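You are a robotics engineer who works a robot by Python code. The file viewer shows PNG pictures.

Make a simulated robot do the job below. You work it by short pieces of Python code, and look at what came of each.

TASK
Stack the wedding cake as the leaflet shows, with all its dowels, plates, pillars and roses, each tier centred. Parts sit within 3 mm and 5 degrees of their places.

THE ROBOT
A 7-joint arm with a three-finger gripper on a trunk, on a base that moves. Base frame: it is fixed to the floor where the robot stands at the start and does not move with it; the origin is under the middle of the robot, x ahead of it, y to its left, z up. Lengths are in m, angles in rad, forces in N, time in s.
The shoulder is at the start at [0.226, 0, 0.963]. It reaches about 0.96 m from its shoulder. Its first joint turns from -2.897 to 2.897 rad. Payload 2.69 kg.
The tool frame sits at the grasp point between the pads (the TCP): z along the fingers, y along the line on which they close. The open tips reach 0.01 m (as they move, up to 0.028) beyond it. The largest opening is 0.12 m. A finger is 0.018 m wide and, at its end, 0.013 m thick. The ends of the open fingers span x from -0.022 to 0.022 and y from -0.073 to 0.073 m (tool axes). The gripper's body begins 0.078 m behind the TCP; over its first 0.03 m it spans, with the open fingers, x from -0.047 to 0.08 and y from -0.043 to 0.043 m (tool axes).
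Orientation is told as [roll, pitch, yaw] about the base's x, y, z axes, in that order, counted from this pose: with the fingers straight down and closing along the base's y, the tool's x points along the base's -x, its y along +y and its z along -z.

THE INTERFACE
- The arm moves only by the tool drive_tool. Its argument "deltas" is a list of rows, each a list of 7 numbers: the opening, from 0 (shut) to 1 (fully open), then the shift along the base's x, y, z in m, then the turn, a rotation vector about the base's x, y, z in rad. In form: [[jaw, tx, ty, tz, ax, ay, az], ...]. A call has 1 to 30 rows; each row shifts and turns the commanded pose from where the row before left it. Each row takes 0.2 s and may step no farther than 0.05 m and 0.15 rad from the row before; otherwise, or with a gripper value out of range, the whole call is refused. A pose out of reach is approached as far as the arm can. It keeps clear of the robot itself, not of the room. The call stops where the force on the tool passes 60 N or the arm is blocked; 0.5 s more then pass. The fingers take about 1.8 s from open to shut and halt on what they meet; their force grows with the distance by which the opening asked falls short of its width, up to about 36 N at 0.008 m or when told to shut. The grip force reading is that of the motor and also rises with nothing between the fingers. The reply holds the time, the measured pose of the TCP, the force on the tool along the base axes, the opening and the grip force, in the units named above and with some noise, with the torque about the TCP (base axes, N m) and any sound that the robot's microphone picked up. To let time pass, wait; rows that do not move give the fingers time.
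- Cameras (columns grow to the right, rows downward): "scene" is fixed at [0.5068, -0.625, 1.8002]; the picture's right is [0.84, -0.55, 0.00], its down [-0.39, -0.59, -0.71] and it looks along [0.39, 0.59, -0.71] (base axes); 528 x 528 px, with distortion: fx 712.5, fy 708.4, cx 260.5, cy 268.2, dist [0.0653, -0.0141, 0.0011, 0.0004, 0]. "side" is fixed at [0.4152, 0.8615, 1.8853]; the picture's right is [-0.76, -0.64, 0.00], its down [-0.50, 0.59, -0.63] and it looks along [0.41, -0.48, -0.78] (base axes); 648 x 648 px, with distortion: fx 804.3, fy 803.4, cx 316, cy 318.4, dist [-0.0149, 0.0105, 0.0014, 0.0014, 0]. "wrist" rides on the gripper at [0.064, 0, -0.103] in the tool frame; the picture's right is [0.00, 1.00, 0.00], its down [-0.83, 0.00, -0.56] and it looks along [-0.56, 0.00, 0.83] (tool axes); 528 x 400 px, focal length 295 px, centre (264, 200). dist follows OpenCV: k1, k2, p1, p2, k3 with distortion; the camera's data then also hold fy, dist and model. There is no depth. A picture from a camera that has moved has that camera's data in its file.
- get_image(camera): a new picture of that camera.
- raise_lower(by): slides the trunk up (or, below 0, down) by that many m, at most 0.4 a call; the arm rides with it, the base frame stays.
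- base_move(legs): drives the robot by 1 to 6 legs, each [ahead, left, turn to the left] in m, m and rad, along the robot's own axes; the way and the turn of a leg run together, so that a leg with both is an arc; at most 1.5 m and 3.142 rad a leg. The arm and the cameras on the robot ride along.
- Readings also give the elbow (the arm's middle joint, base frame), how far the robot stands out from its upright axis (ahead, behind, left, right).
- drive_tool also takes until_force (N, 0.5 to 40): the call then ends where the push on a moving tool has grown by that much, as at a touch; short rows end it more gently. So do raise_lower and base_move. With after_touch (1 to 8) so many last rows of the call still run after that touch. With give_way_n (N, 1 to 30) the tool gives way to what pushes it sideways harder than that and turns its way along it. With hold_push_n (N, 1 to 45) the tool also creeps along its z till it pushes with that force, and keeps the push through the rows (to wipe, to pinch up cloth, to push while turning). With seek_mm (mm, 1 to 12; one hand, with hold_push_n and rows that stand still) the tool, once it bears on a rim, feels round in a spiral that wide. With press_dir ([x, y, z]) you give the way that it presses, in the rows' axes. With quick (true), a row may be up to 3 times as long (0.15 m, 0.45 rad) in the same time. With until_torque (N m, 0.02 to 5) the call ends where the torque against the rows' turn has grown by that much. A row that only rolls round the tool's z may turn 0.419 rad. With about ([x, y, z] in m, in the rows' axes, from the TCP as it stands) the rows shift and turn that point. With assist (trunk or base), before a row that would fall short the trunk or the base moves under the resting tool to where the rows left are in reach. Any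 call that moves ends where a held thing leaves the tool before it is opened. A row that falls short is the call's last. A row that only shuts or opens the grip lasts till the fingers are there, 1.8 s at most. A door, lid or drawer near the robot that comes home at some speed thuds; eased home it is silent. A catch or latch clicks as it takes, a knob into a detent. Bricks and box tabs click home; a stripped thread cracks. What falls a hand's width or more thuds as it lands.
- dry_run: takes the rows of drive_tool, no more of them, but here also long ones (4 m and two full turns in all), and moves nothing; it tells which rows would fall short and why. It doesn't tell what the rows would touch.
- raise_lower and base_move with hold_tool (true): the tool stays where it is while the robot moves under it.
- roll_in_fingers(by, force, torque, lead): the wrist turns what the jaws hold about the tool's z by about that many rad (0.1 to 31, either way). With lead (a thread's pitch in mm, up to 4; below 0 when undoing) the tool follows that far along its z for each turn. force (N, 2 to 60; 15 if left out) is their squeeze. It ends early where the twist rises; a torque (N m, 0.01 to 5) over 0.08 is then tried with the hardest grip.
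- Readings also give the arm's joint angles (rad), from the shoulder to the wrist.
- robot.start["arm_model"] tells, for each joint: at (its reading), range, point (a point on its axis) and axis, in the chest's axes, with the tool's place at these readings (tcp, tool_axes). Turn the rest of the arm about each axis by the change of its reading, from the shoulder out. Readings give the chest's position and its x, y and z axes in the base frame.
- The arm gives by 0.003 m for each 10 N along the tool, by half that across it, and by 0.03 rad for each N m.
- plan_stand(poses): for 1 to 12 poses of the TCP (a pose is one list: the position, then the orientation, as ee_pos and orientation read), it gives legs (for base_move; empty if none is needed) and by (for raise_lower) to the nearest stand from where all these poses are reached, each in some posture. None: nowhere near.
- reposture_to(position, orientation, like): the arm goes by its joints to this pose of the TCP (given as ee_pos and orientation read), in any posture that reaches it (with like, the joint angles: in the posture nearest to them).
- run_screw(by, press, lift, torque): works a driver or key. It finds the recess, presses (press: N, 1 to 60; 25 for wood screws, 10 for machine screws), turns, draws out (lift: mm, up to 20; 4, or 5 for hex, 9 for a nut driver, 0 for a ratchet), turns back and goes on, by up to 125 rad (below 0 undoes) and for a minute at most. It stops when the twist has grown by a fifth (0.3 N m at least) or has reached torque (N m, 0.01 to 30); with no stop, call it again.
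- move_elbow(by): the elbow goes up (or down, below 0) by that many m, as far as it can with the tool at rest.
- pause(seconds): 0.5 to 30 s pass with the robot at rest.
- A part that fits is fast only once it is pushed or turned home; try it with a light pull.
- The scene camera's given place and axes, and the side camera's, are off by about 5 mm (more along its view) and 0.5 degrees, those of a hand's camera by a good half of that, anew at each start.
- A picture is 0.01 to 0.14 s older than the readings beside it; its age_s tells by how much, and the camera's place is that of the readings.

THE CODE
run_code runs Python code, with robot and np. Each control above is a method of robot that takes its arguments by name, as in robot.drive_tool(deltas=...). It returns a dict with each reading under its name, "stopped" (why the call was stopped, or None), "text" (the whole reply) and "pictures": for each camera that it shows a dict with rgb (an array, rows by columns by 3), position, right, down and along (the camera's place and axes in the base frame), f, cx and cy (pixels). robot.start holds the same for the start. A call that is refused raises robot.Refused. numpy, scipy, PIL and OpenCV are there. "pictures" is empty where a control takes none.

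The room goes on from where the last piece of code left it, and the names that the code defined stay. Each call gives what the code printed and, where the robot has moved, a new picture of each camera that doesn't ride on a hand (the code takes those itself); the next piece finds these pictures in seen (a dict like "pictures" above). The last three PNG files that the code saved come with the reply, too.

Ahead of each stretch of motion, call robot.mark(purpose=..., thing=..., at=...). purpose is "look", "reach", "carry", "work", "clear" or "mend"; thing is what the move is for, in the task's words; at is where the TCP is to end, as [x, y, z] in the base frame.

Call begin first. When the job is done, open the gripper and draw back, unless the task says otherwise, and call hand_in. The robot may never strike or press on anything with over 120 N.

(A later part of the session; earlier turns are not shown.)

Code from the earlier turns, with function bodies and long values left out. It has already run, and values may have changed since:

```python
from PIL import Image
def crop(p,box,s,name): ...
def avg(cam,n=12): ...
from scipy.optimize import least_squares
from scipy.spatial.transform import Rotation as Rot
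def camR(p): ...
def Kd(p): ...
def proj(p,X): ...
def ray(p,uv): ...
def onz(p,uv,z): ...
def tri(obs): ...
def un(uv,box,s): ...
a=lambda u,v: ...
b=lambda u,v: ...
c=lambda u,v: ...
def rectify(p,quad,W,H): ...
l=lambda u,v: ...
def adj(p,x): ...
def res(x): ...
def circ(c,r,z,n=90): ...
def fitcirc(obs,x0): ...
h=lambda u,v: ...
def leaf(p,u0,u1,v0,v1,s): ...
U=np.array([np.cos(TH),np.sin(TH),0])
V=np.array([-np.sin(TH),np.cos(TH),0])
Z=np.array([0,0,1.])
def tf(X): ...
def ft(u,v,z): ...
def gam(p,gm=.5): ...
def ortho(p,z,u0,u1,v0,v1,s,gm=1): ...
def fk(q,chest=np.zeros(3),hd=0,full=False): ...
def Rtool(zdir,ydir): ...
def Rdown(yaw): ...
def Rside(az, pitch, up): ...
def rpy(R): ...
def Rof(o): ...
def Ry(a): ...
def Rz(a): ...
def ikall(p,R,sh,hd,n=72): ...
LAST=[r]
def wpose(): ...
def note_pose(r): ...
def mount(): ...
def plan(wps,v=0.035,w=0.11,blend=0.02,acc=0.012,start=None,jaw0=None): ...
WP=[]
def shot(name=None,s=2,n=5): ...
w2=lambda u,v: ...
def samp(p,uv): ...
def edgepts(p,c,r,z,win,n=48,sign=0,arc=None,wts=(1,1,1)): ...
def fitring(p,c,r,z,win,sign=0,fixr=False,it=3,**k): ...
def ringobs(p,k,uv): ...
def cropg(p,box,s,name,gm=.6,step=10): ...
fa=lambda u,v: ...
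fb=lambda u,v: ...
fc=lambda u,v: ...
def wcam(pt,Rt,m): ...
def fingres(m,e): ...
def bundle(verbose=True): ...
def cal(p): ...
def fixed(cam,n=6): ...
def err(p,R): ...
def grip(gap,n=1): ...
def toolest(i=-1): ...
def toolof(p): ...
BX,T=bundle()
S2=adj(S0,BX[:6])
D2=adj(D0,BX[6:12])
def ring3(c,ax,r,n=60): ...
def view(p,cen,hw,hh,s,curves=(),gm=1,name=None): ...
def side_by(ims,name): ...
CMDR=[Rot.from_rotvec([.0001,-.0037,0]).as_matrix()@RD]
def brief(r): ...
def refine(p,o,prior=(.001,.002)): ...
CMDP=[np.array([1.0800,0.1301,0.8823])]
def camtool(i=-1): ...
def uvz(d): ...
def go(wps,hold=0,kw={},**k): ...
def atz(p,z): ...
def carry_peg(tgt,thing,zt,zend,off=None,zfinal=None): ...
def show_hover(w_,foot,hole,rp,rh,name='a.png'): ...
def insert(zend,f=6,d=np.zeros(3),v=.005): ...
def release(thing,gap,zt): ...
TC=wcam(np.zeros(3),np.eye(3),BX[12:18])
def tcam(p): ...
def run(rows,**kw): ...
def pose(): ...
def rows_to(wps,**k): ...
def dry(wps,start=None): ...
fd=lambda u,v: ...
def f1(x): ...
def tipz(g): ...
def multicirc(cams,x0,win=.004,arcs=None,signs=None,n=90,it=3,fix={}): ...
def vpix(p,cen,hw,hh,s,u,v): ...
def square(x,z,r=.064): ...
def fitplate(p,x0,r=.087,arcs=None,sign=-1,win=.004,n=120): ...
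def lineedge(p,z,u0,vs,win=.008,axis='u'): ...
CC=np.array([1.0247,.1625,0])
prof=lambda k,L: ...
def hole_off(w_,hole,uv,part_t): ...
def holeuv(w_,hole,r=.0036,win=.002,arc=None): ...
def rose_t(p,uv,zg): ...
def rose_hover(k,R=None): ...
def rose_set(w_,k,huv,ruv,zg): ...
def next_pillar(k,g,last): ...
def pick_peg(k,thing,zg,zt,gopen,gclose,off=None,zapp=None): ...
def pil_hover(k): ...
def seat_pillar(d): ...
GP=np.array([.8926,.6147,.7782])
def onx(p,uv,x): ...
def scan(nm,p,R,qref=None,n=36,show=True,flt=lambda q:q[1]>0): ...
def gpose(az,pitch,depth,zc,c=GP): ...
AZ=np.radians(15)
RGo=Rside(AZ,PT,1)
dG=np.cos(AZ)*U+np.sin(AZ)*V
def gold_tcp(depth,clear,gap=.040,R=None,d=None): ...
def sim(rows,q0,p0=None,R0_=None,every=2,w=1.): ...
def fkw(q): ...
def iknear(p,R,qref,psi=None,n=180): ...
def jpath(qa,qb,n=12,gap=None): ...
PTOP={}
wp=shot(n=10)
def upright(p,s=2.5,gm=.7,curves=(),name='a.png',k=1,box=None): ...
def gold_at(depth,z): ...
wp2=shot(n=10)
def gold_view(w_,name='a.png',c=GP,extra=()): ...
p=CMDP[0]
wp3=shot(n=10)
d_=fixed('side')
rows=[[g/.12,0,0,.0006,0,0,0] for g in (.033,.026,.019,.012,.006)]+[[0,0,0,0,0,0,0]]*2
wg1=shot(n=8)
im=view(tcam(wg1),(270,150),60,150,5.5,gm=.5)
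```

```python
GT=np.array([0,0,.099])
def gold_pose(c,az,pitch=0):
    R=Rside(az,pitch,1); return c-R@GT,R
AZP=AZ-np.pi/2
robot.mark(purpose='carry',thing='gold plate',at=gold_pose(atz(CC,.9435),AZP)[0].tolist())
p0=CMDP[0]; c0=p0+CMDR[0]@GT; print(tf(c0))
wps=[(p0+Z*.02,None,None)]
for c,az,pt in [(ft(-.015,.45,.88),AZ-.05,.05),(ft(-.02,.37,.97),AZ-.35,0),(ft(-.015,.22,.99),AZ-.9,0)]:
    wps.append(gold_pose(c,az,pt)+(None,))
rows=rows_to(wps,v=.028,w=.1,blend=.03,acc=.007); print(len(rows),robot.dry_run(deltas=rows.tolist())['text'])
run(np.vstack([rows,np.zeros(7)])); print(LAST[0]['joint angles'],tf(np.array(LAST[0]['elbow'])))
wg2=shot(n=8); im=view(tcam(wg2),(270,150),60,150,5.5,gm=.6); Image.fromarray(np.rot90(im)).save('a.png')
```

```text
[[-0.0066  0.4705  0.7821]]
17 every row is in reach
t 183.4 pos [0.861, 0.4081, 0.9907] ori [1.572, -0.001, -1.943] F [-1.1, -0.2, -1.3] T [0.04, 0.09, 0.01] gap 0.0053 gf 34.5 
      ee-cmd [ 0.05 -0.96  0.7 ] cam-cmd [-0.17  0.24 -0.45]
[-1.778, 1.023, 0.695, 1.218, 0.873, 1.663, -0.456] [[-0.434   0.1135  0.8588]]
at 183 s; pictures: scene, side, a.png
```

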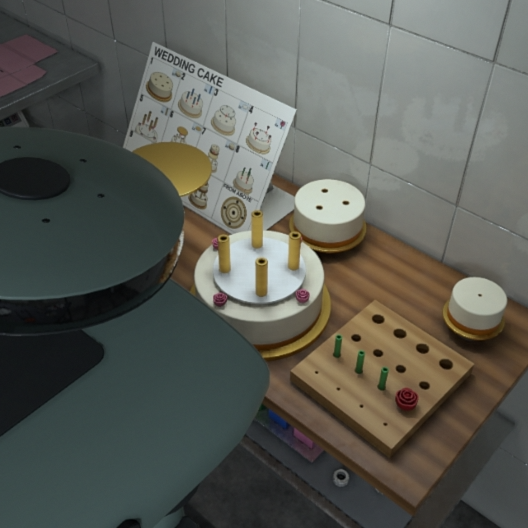

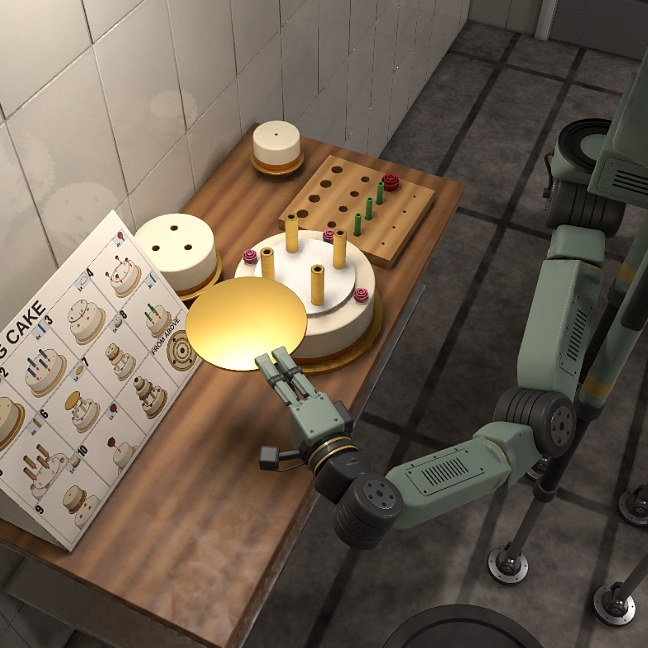

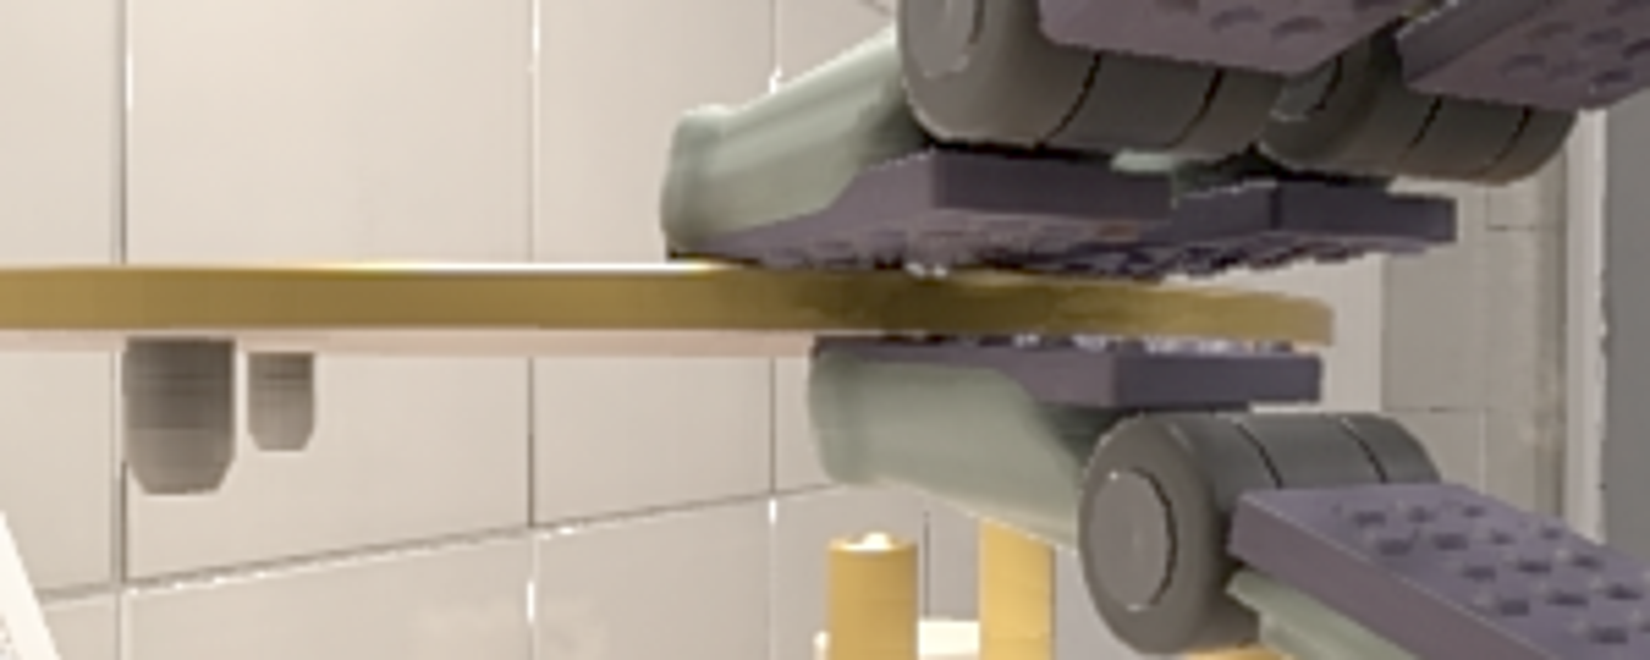

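```python
rw=lambda X,Y: un((659-Y,X),(210,0),5.5)
SQA=np.radians([-45,-135,135,45])
def plateR(x): return Rot.from_rotvec([x[3],0,x[4]]).as_matrix()   # in tool axes; plate normal = +y
def ppts(x,ang,r,h):   # angle from the tool's z toward its x; h along the normal, 0 = top face
    ang=np.atleast_1d(ang); return x[:3]+np.c_[r*np.sin(ang),np.full(len(ang),h),r*np.cos(ang)]@plateR(x).T
def curve_d(cam,X,uv):
    P=proj(cam,X); out=[]
    for q in np.atleast_2d(uv):
        i=np.argmin(((P[:-1]+P[1:])/2-q).__pow__(2).sum(1)); t=P[i+1]-P[i]; t/=np.linalg.norm(t); out.append(t[0]*(q-P[i])[1]-t[1]*(q-P[i])[0])
    return np.array(out)
RPL=.0866
def gold_fit(w_,fx,studs,x0,near=None,far=None,edge=None):
    p,R=w_['tool']; x=np.array(x0,float)
    for it in range(3):
        obs=[]
        for cam in fx:
            c=p+R@x[:3]; n=R@plateR(x)[:,1]; ax=np.cross(Z,n); Rn=Rot.from_rotvec(ax).as_matrix()
            q=dict(cam); q['position']=Rn.T@(cam['position']-c); q['right'],q['down'],q['along']=camR(cam)@Rn
            a0=np.arctan2(q['position'][1],q['position'][0])
            for arc,h in (((a0+1.45,a0+2*np.pi-1.45),-.0003),((a0-1.2,a0+1.2),-.0047)):
                E,g=edgepts(q,[0,0],RPL,h,.003,n=50,arc=arc); obs.append((cam,ray(cam,proj(q,np.c_[E,np.full(len(E),h)])),h))
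        def f(y):
            c=p+R@y[:3]; n=R@plateR(y)[:,1]; r=[]
            for cam,rays,h in obs:
                c1=c+n*h; t=((c1-cam['position'])@n)/(rays@n); r.append((np.linalg.norm(cam['position']+rays*t[:,None]-c1,axis=1)-RPL)/.0008)
            for k,uv in studs.items(): r.append((proj(TC,ppts(y,y[5]+k*np.pi/2,.064,-y[6]))[0]-uv)/.15)
            an=np.linspace(np.pi*.55,np.pi*1.2,200)
            if near:
                r.append(curve_d(TC,ppts(y,an,RPL,0),near[0])/.4); r.append(curve_d(TC,ppts(y,an,RPL,-.005),near[1])/.4)
            if far: r.append(curve_d(TC,ppts(y,np.linspace(-1.5,1.3,200),RPL,-.005),far)/.5)
            if edge is not None: r.append([(proj(TC,ppts(y,np.linspace(0,2*np.pi,720),RPL,-.0025))[:,1].max()-edge[1])/.2])
            return np.concatenate(r)
        s=least_squares(f,x,loss='cauchy',x_scale=.001); x=s.x
    print('fit',x,'yaw deg',np.degrees(x[5]),'tilt',np.degrees(x[3:5]),'tail',s.fun[-16:].round(1)); return x
s_=fixed('scene',10); d_=fixed('side',10)
near=([rw(20,269),rw(350,264),rw(600,264)],[rw(20,329),rw(350,329),rw(600,328),rw(780,329)]); far=[rw(400,357),rw(600,358),rw(780,356)]
x0=np.r_[0,0,.099,.035,0,np.radians(30),.0195]
XG=gold_fit(wg2,[d_],{1:rw(180,493),0:rw(281,450)},x0,near,far,rw(1334,325))
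XG0=gold_fit(wg2,[],{1:rw(180,493),0:rw(281,450)},x0,near,far,rw(1334,325))
p,R=wg2['tool']; an=np.linspace(0,2*np.pi,150)
cvt=[ppts(XG,an,RPL,0),ppts(XG,an,RPL,-.005),ppts(XG,XG[5]+np.arange(4)*np.pi/2,.064,-XG[6])]
Image.fromarray(np.rot90(view(tcam(wg2),(270,150),60,150,5.5,cvt,gm=.6))).save('a.png')
cvw=[p+X@R.T for X in cvt[:2]]; side_by([view(s_,p+R@XG[:3],55,40,8,cvw),view(d_,p+R@XG[:3],68,55,7,cvw)],'b.png')
```

```text
fit [-0.0014 -0.0001  0.1026  0.0298  0.0075  0.539   0.0189] yaw deg 30.880727357803025 tilt [1.7058 0.4326] tail [  2.    0.    0.  -15.1  28.7   0.1   0.8   0.2  -1.6   0.4  -0.1  -0.4   5.6   5.6   6.3  -9. ]
fit [ 0.0005  0.0014  0.0987  0.014  -0.0058  0.5765  0.0187] yaw deg 33.029020206087786 tilt [ 0.7995 -0.3308] tail [ 0.3  0.  -0.5  0.   0.5  0.7  0.6 -2.4 -0.7 -0.7 -0.4 -0.2 -0.6 -0.3 -0. ]
at 183 s; pictures: a.png, b.png
```

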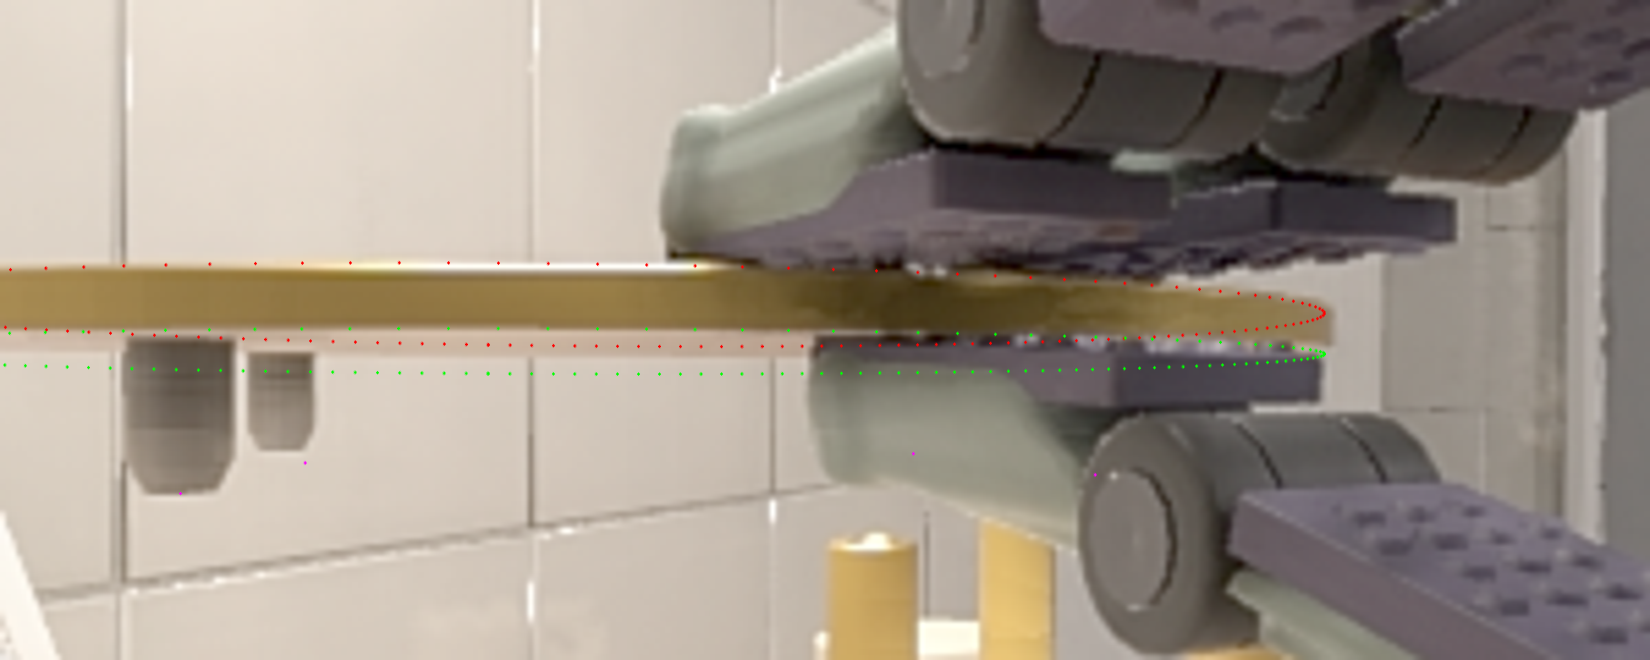

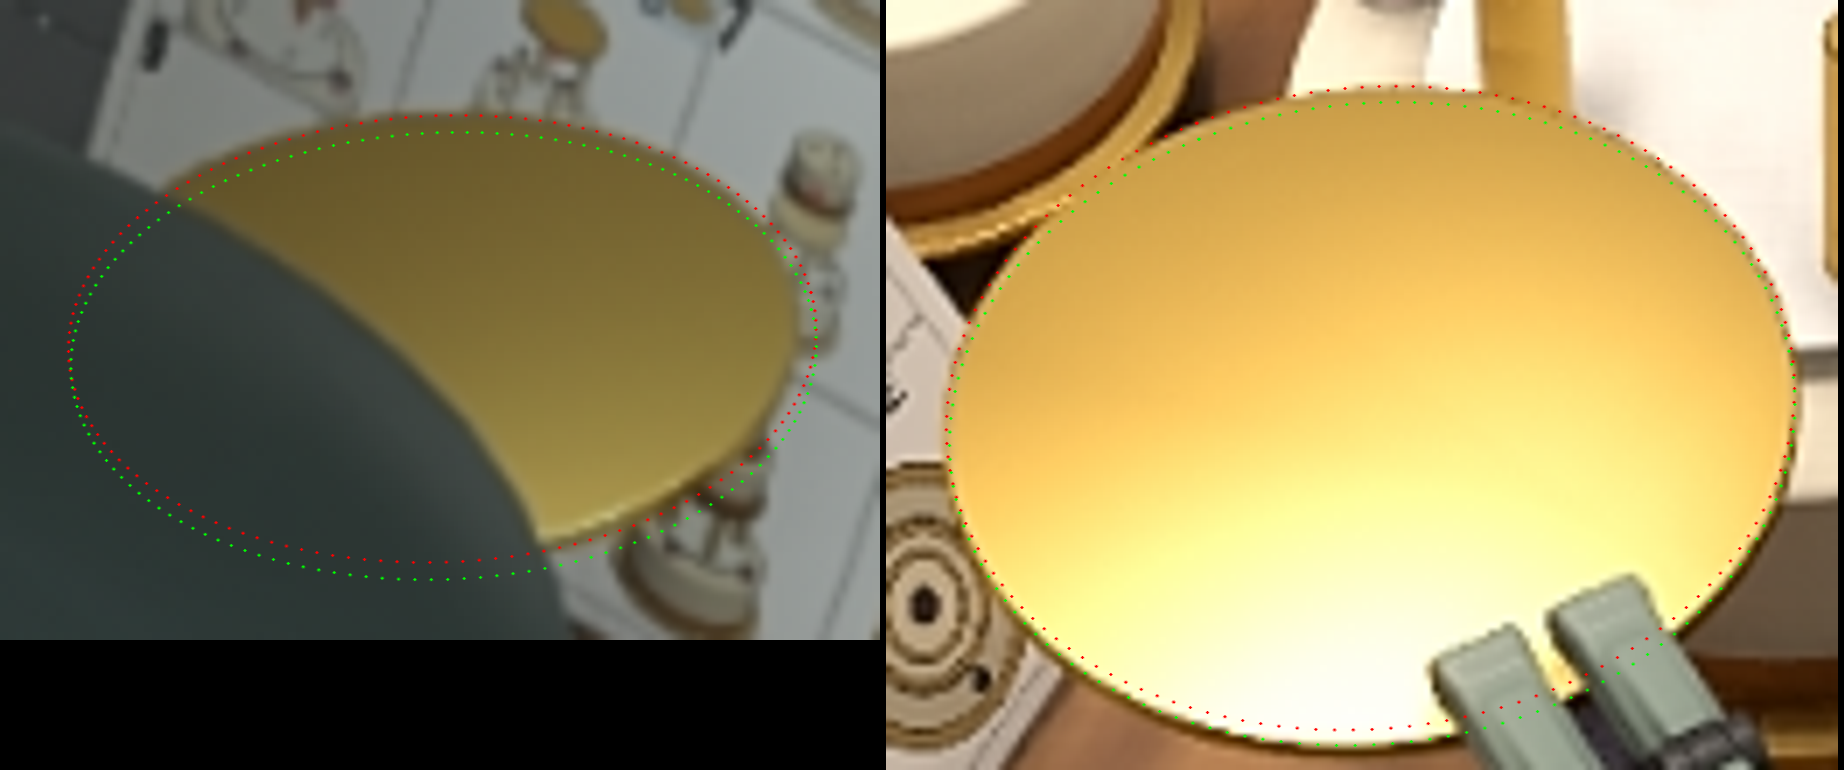

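```python
def gold_fit(w_,fx,studs,x0,near=None,far=None,edge=None,sg=.0012):
    p,R=w_['tool']; x=np.array(x0,float)
    for it in range(3):
        obs=[]
        for cam,arcs in fx:
            c=p+R@x[:3]; n=R@plateR(x)[:,1]; Rn=Rot.from_rotvec(np.cross(Z,n)).as_matrix()
            q=dict(cam); q['position']=Rn.T@(cam['position']-c); q['right'],q['down'],q['along']=camR(cam)@Rn
            a0=np.arctan2(q['position'][1],q['position'][0])
            for (a1,a2,h) in arcs:
                E,g=edgepts(q,[0,0],RPL,h,.003,n=30,arc=(a0+a1,a0+a2)); obs.append((cam,ray(cam,proj(q,np.c_[E,np.full(len(E),h)])),h))
        def f(y):
            c=p+R@y[:3]+y[7:10]; n=R@plateR(y)[:,1]; r=[]
            for cam,rays,h in obs:
                c1=c+n*h; t=((c1-cam['position'])@n)/(rays@n); d=(np.linalg.norm(cam['position']+rays*t[:,None]-c1,axis=1)-RPL)/.0004
                r.append(np.sign(d)*np.sqrt(np.log1p(d*d))*.0004/sg)
            for k,uv in studs.items(): r.append((proj(TC,ppts(y,y[5]+k*np.pi/2,.064,-y[6]))[0]-uv)/.25)
            an=np.linspace(np.pi*.55,np.pi*1.2,200)
            if near:
                r.append(curve_d(TC,ppts(y,an,RPL,0),near[0])/.5); r.append(curve_d(TC,ppts(y,an,RPL,-.005),near[1])/.5)
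            if far: r.append(curve_d(TC,ppts(y,np.linspace(-1.5,1.3,200),RPL,-.005),far)/.5)
            if edge is not None: r.append([(proj(TC,ppts(y,np.linspace(0,2*np.pi,720),RPL,-.0025))[:,1].max()-edge[1])/.3])
            r.append(y[7:10]/.0007)
            return np.concatenate(r)
        s=least_squares(f,x,x_scale=.001); x=s.x
    print('fit',x,'yaw deg',np.degrees(x[5]),'tilt',np.degrees(x[3:5]),'tail',s.fun[-18:].round(1)); return x
STU={1:rw(180,493),0:rw(281,450)}; EDG=rw(1334,325)
XG=gold_fit(wg2,[(d_,[(1.45,4.83,-.0003),(-1.2,.1,-.0003)]),(s_,[(1.6,3.6,-.0003)])],STU,np.r_[XG0,0,0,0],near,far,EDG)
PC=np.mean([PTOP[k] for k in 'ABCD'],0); sp=least_squares(lambda x:(square(x,.9416)-np.array([PTOP[k] for k in 'ABCD'])).ravel(),[1.025,.1625,0]); print(sp.x)
def gold_place(x,ztop,c=None,yaw=None):
    c=sp.x[:2] if c is None else c; yaw=sp.x[2] if yaw is None else yaw
    R=Rside(-np.pi/4+yaw-x[5],0,1)@plateR(x).T
    return np.r_[c,ztop]-R@x[:3],R
ph,Rh=gold_place(XG,.941+.019+.008); print(tf(ph),rpy(Rh))
wps=[(atz(ph,.99),Rh,None),(ph,Rh,None)]
rows=rows_to(wps,v=.028,w=.1,blend=.02,acc=.007); print(len(rows),robot.dry_run(deltas=np.vstack([rows,[0,0,0,-.025,0,0,0]]).tolist())['text'])
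```

```text
fit [ 0.0004  0.0014  0.0989  0.0135 -0.0019  0.5761  0.0189 -0.0001 -0.0008  0.0005] yaw deg 33.00788628033296 tilt [ 0.7724 -0.1115] tail [ 0.3  0.2 -0.4  0.2  1.1  0.9  0.4 -1.2 -0.2 -0.6 -0.5 -0.2 -0.4  0.1 -0.3 -0.2 -1.1  0.7]
[1.0251 0.1624 0.0058]
[[-0.0211  0.0948  0.9653]] [ 1.5843  0.0019 -2.6646]
12 every row is in reach
at 183 s; pictures: scene, side
```

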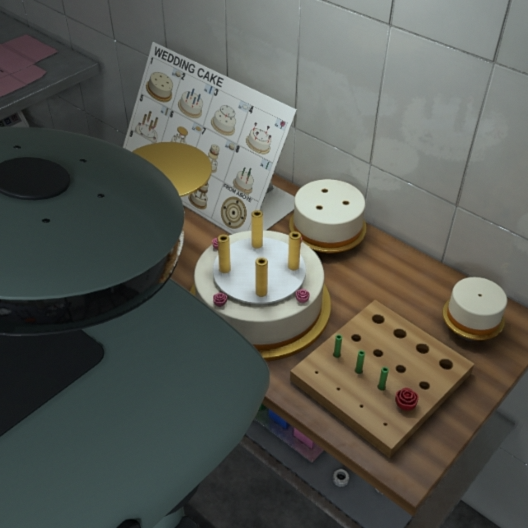

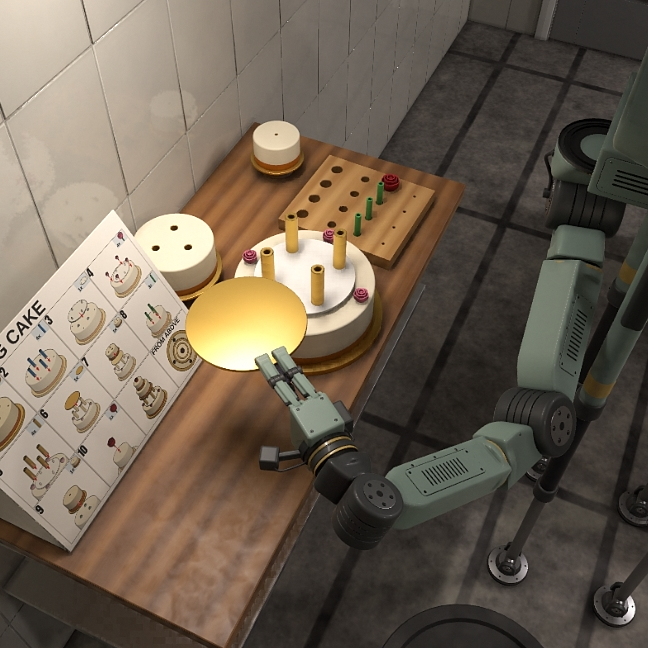

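```python
run(np.vstack([rows,np.zeros(7)])); err(ph,Rh); print(LAST[0]['joint angles'],tf(np.array(LAST[0]['elbow'])))
wg3=shot(n=8); s_=fixed('scene',10); d_=fixed('side',10)
def gold_show(w_,x):
    p,R=w_['tool']; an=np.linspace(0,2*np.pi,150)
    cvt=[ppts(x,an,RPL,0),ppts(x,x[5]+np.arange(4)*np.pi/2,.064,-x[6])]; cvw=[p+X@R.T for X in cvt]
    cvw.append(np.vstack([ring3(atz(PTOP[k],.941),Z,.0105,20) for k in 'ABCD']))
    Image.fromarray(np.rot90(view(cal(w_),(230,170),70,170,5,cvw,gm=.6))).save('a.png')
    cw=[circ(sp.x,RPL,(p+R@x[:3])[2],150)]
    side_by([view(s_,p+R@x[:3],60,50,7.5,cw),view(d_,p+R@x[:3],64,55,7,cw)],'b.png')
gold_show(wg3,XG)
```

```text
t 186.0 pos [0.9804, 0.2496, 0.9648] ori [1.584, 0.003, -2.663] F [0.0, -0.1, -1.9] T [0.11, 0.06, -0.02] gap 0.0053 gf 35.3 
      ee-cmd [ 0.92 -0.76 -0.48] cam-cmd [ 0.03  1.46 -1.65]
  err mm (u,v,z) [ 0.47  0.11 -0.78] rot mrad (u,v,z) [-0.6 -1.2  1.5]
[-1.471, 0.986, 0.801, 1.271, 0.681, 1.937, -0.435] [[-0.3366  0.1054  0.845 ]]
at 186 s; pictures: scene, side, a.png, b.png
```

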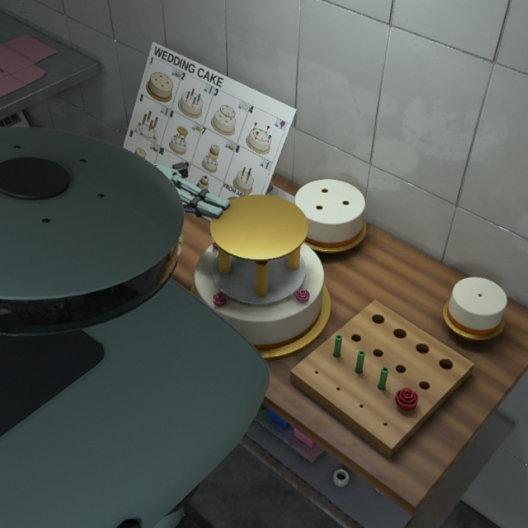

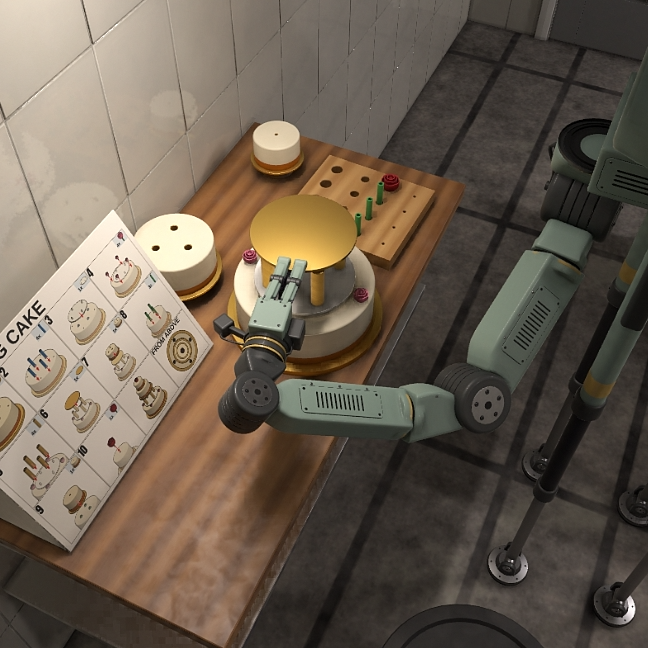

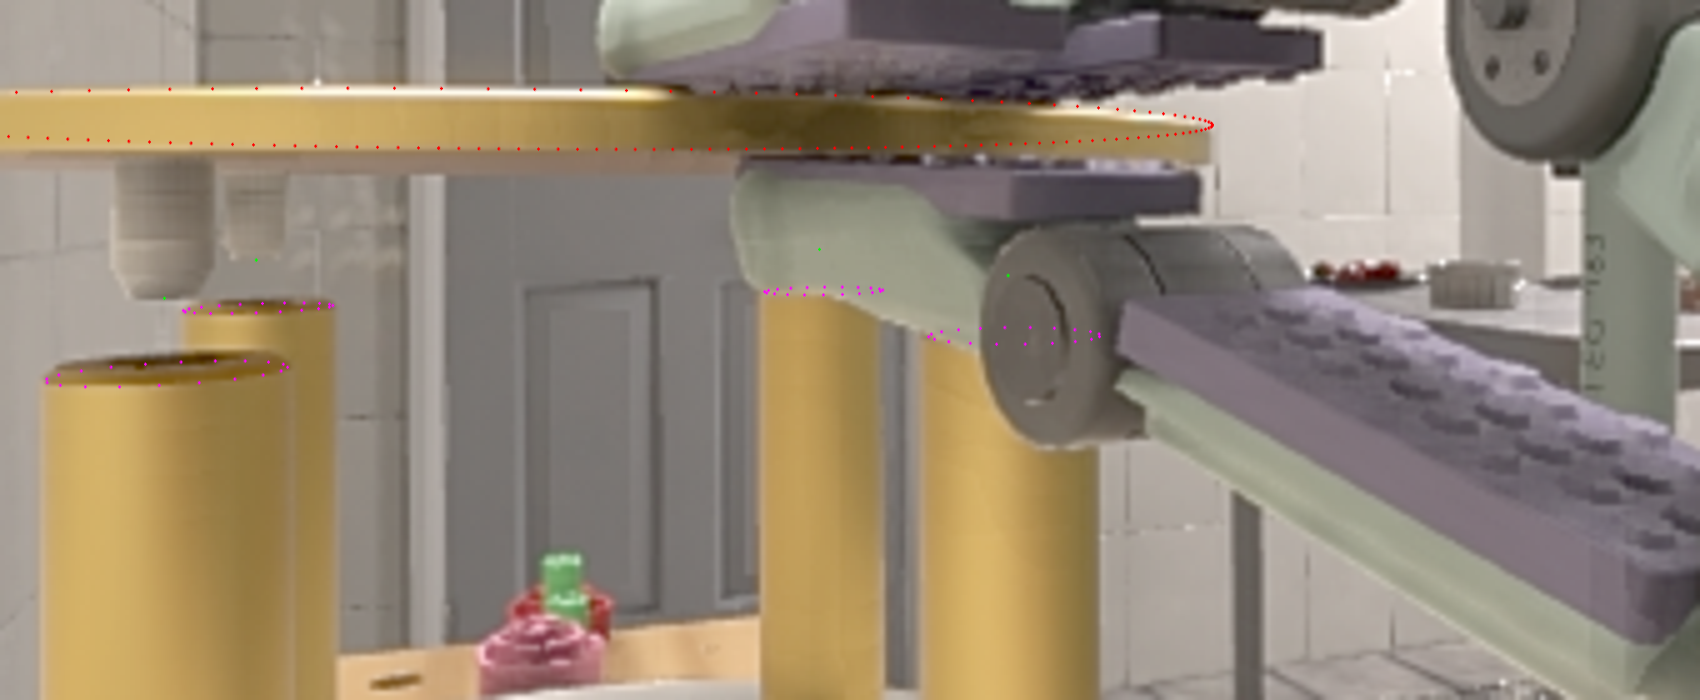

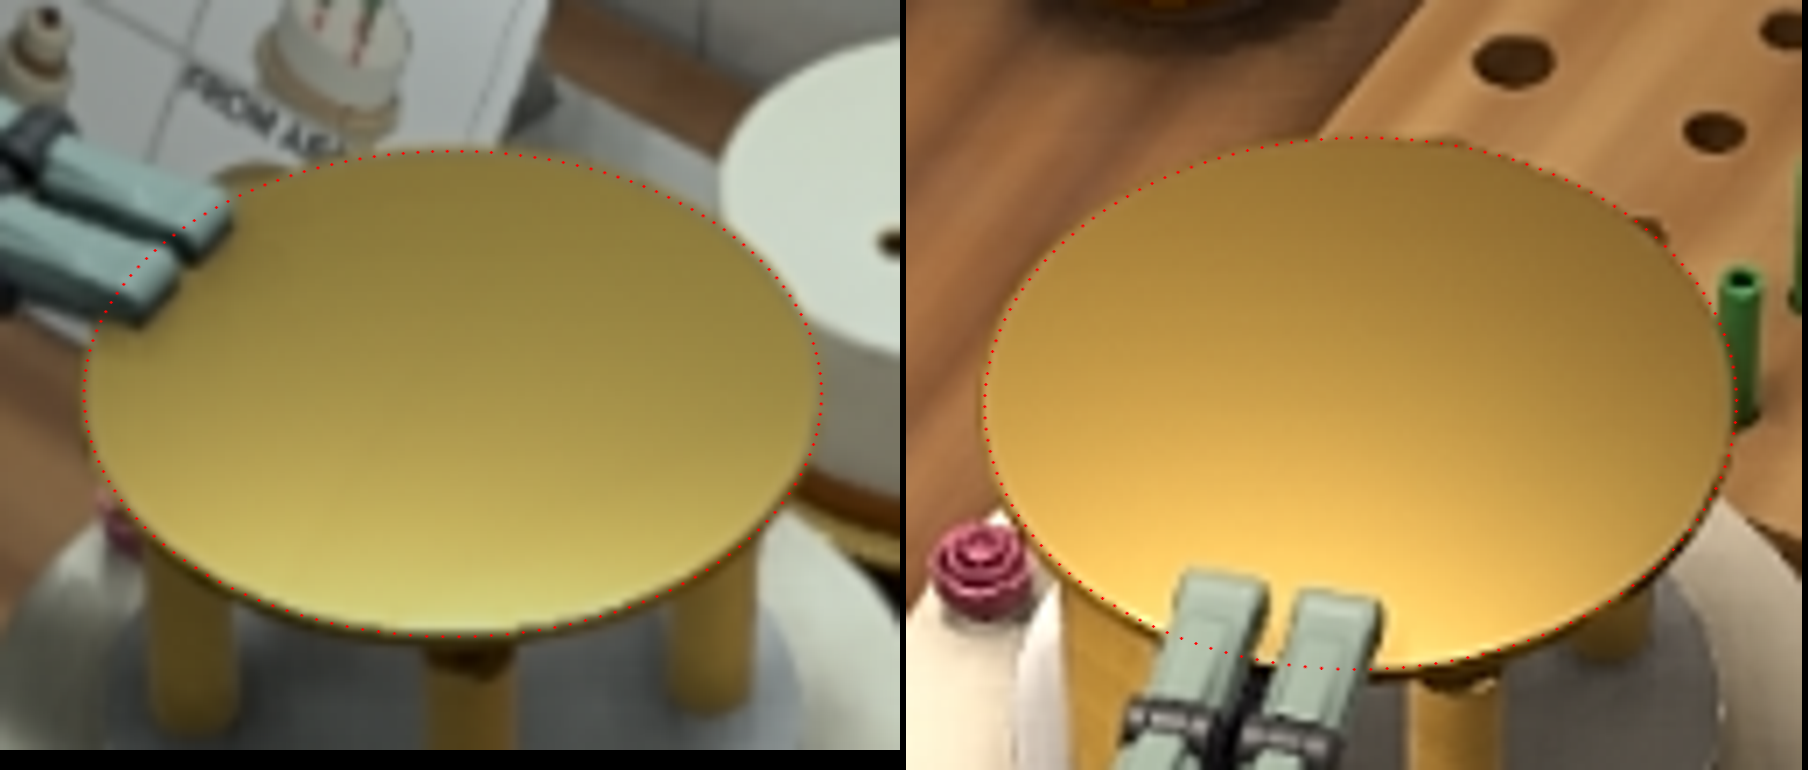

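```python
r=go([(CMDP[0]-Z*.002-U*.0002-V*.0002,None,None),(atz(CMDP[0]-U*.0002-V*.0002,.9405),None,None)],v=.003,acc=.003,blend=0,kw=dict(until_force=3.5))
wg4=shot(n=8); s_=fixed('scene',10); d_=fixed('side',10); gold_show(wg4,XG)
```

```text
t 188.4 pos [0.98, 0.2504, 0.9455] ori [1.584, 0.002, -2.661] F [-0.1, -0.4, 0.7] T [0.0, 0.11, -0.02] gap 0.0053 gf 34.9 STOP stopped in row 9: the force on the tool changed by as much as was asked; the commanded pose now lies on the row's line, as far along as the tool got
   > stopped in row 9: the force on the tool changed by as much as was asked; the commanded pose now lies on the row's line, as far along as the tool got
at 188 s; pictures: scene, side, a.png, b.png
```

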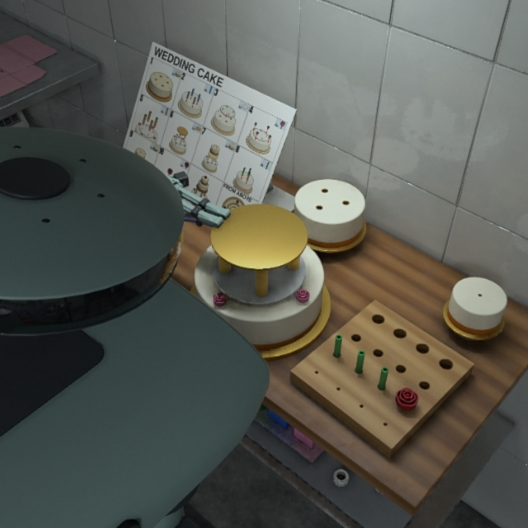

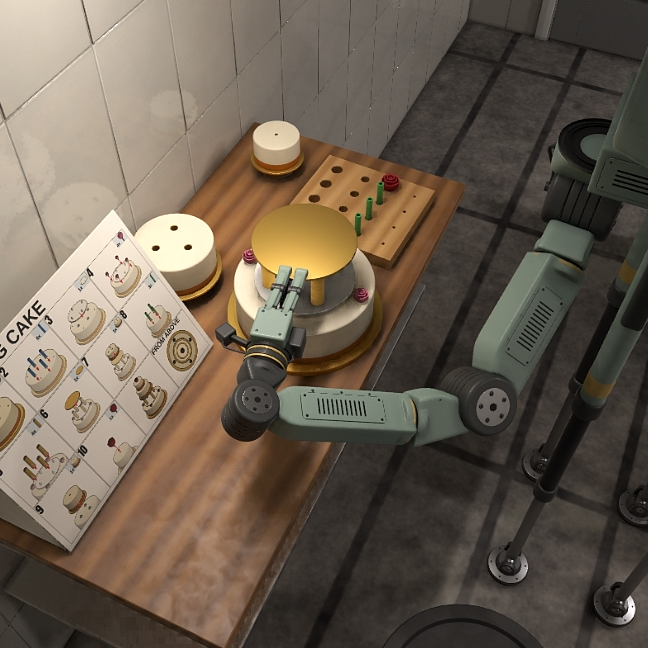

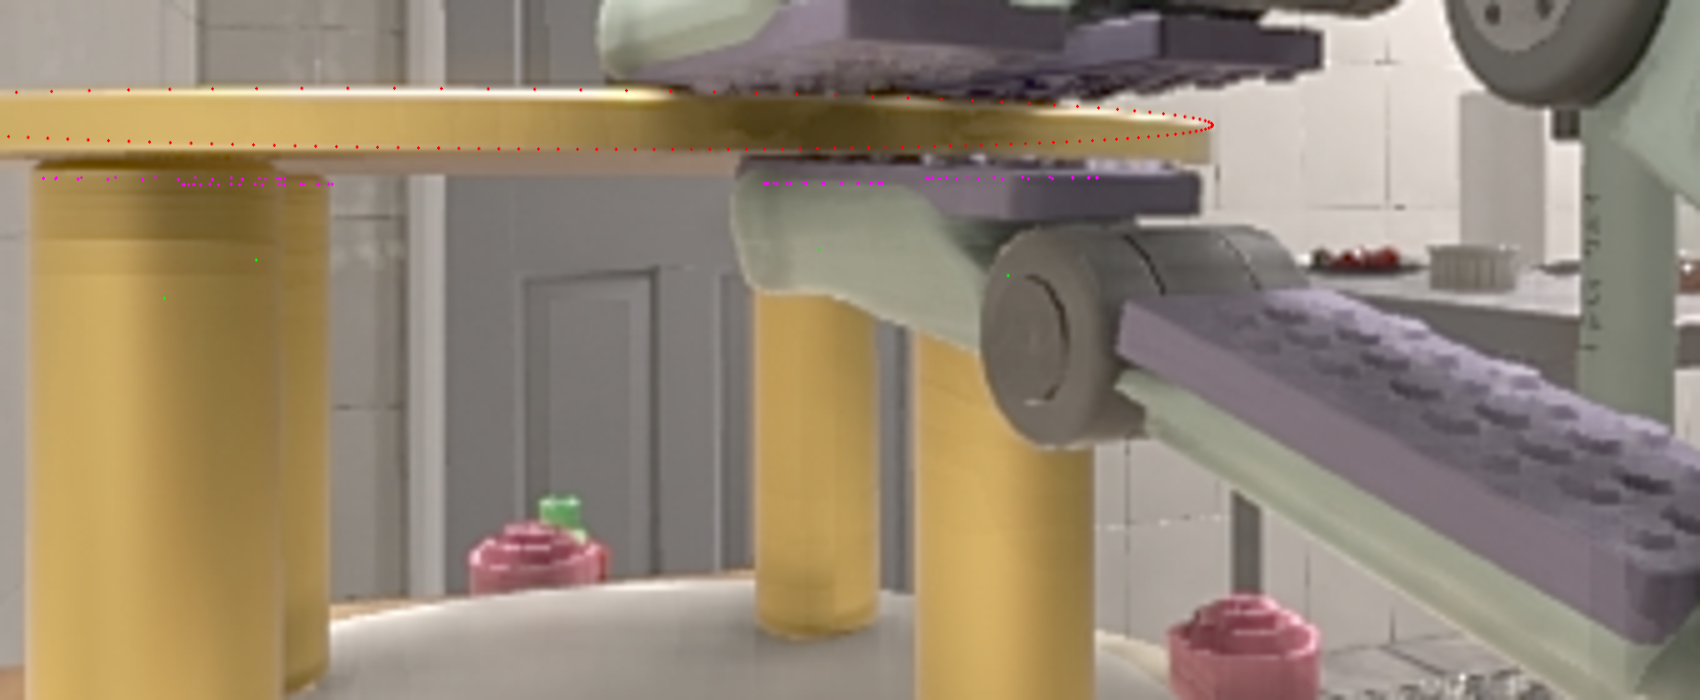

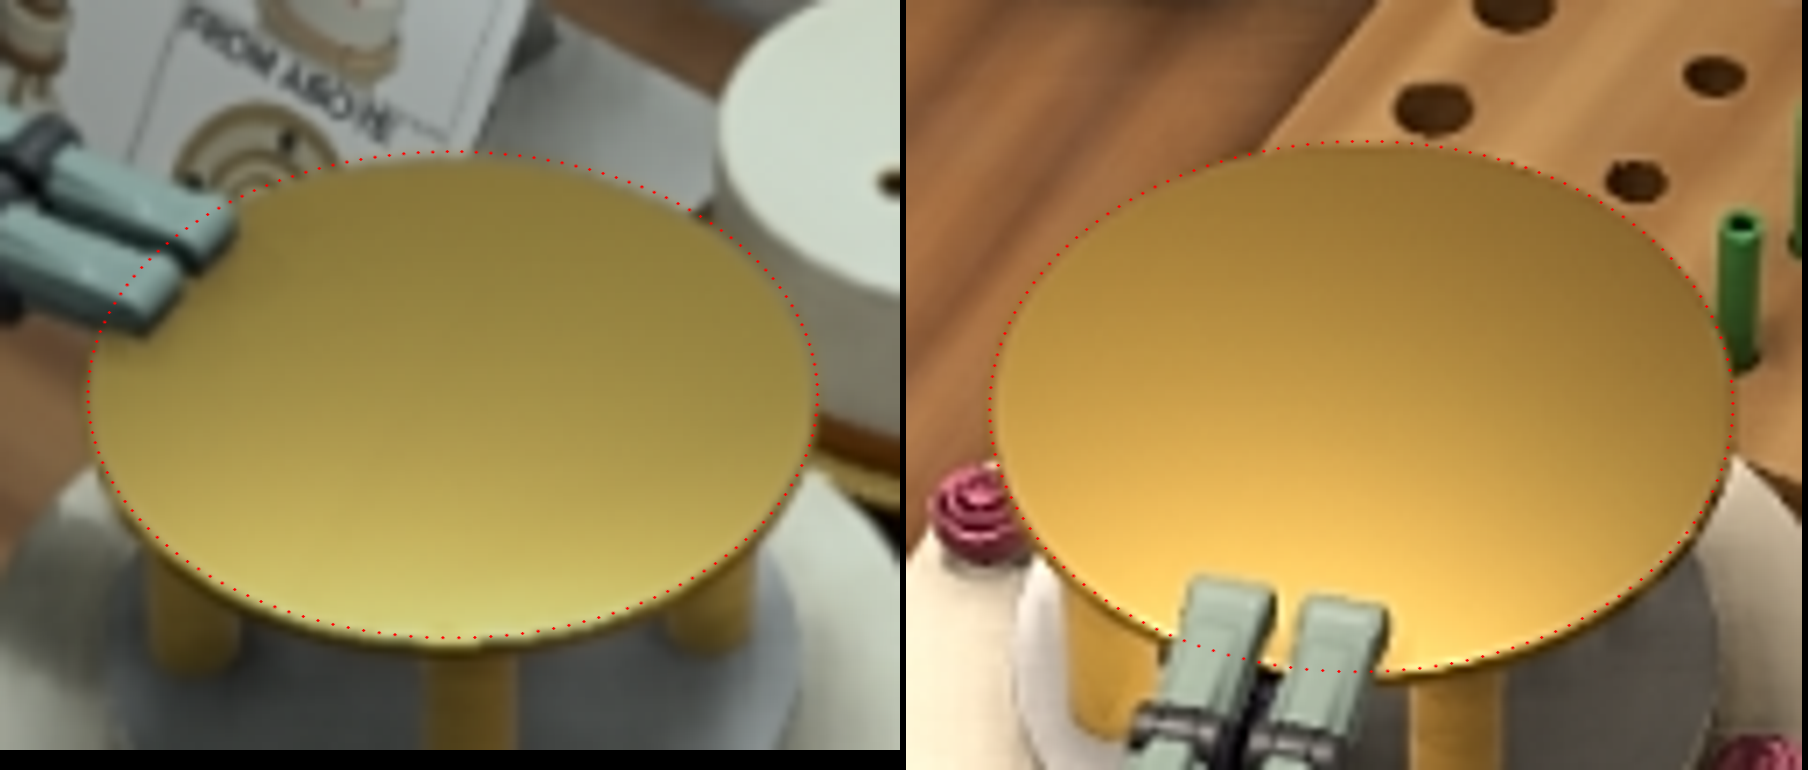

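```python
dP=Rh[:,2]*[1,1,0]
robot.mark(purpose='clear',thing='gold plate',at=(CMDP[0]-dP*.06).tolist())
grip(.028)
go([(CMDP[0]-dP*.06,None,.045)],v=.02,acc=.008,hold=1); wq=shot('a.png')
s_=fixed('scene',12); d_=fixed('side',12)
GC,e=multicirc([s_,d_],[1.025,.1625,.0866,.946],win=.003); print('gold',GC,e)
MC=np.mean([T[k] for k in ('mA','mB','mC')],0); print(MC,tf(MC),[np.degrees(np.arctan2(*(tf(T[k])[0]-tf(MC)[0])[1::-1])) for k in ('mA','mB','mC')])
print('mid top',multicirc([S2,D2],[MC[0],MC[1],.0728,.86],win=.003))
iw=[i for i,p in enumerate(WP) if p is wp][0]
cv=[circ(MC,.082,.793,200),circ(MC,.082,.788,200),circ(MC,.055,.758,150),circ(MC,.073,.8606,150)]
im1=view(cal(WP[iw-1]),(300,140),50,50,9,cv,gm=.5); im2=np.rot90(view(cal(wp),(280,325),40,30,12,cv,gm=.5)); im3=view(cal(WP[4]),(490,290),38,30,9,cv,gm=.5)
side_by([im1,im2],'b.png')
TT=T['top']; cv2_=[circ(TT,.056,.791,200),circ(TT,.056,.787,200),circ(TT,.04,.758,150),circ(TT,.048,.8484,150)]
side_by([im3,view(cal(WP[4]),(115,300),55,50,9,cv2_,gm=.5)],'c.png')
```

```text
t 189.2 pos [0.9801, 0.2504, 0.9455] ori [1.584, 0.002, -2.661] F [0.8, -0.7, 1.4] T [-0.03, 0.0, -0.02] gap 0.0279 gf 0.1 
   > mean force: [0.18, 0.2, 0.39]
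      ee-cmd [0.76 0.13 0.32] cam-cmd [-1.   -0.23 -0.49]
t 191.0 pos [0.9511, 0.3029, 0.9445] ori [1.591, 0.002, -2.662] F [-0.7, -0.1, 0.0] T [0.02, 0.0, -0.02] gap 0.0446 gf 0.0 
      ee-cmd [-0.86 -0.26 -0.68] cam-cmd [-1.35  0.09 -1.24]
gold [1.0245 0.1618 0.0866 0.9468] 0.00032305846211966305
[1.2581 0.2511 0.8606] [[0.2485 0.0236 0.8606]] [np.float64(-63.05936824672976), np.float64(176.6778022952142), np.float64(56.95510105900474)]
mid top (array([1.2581, 0.251 , 0.0727, 0.8589]), np.float64(0.0002339348062710897))
at 191 s; pictures: scene, side, a.png, b.png, c.png
```

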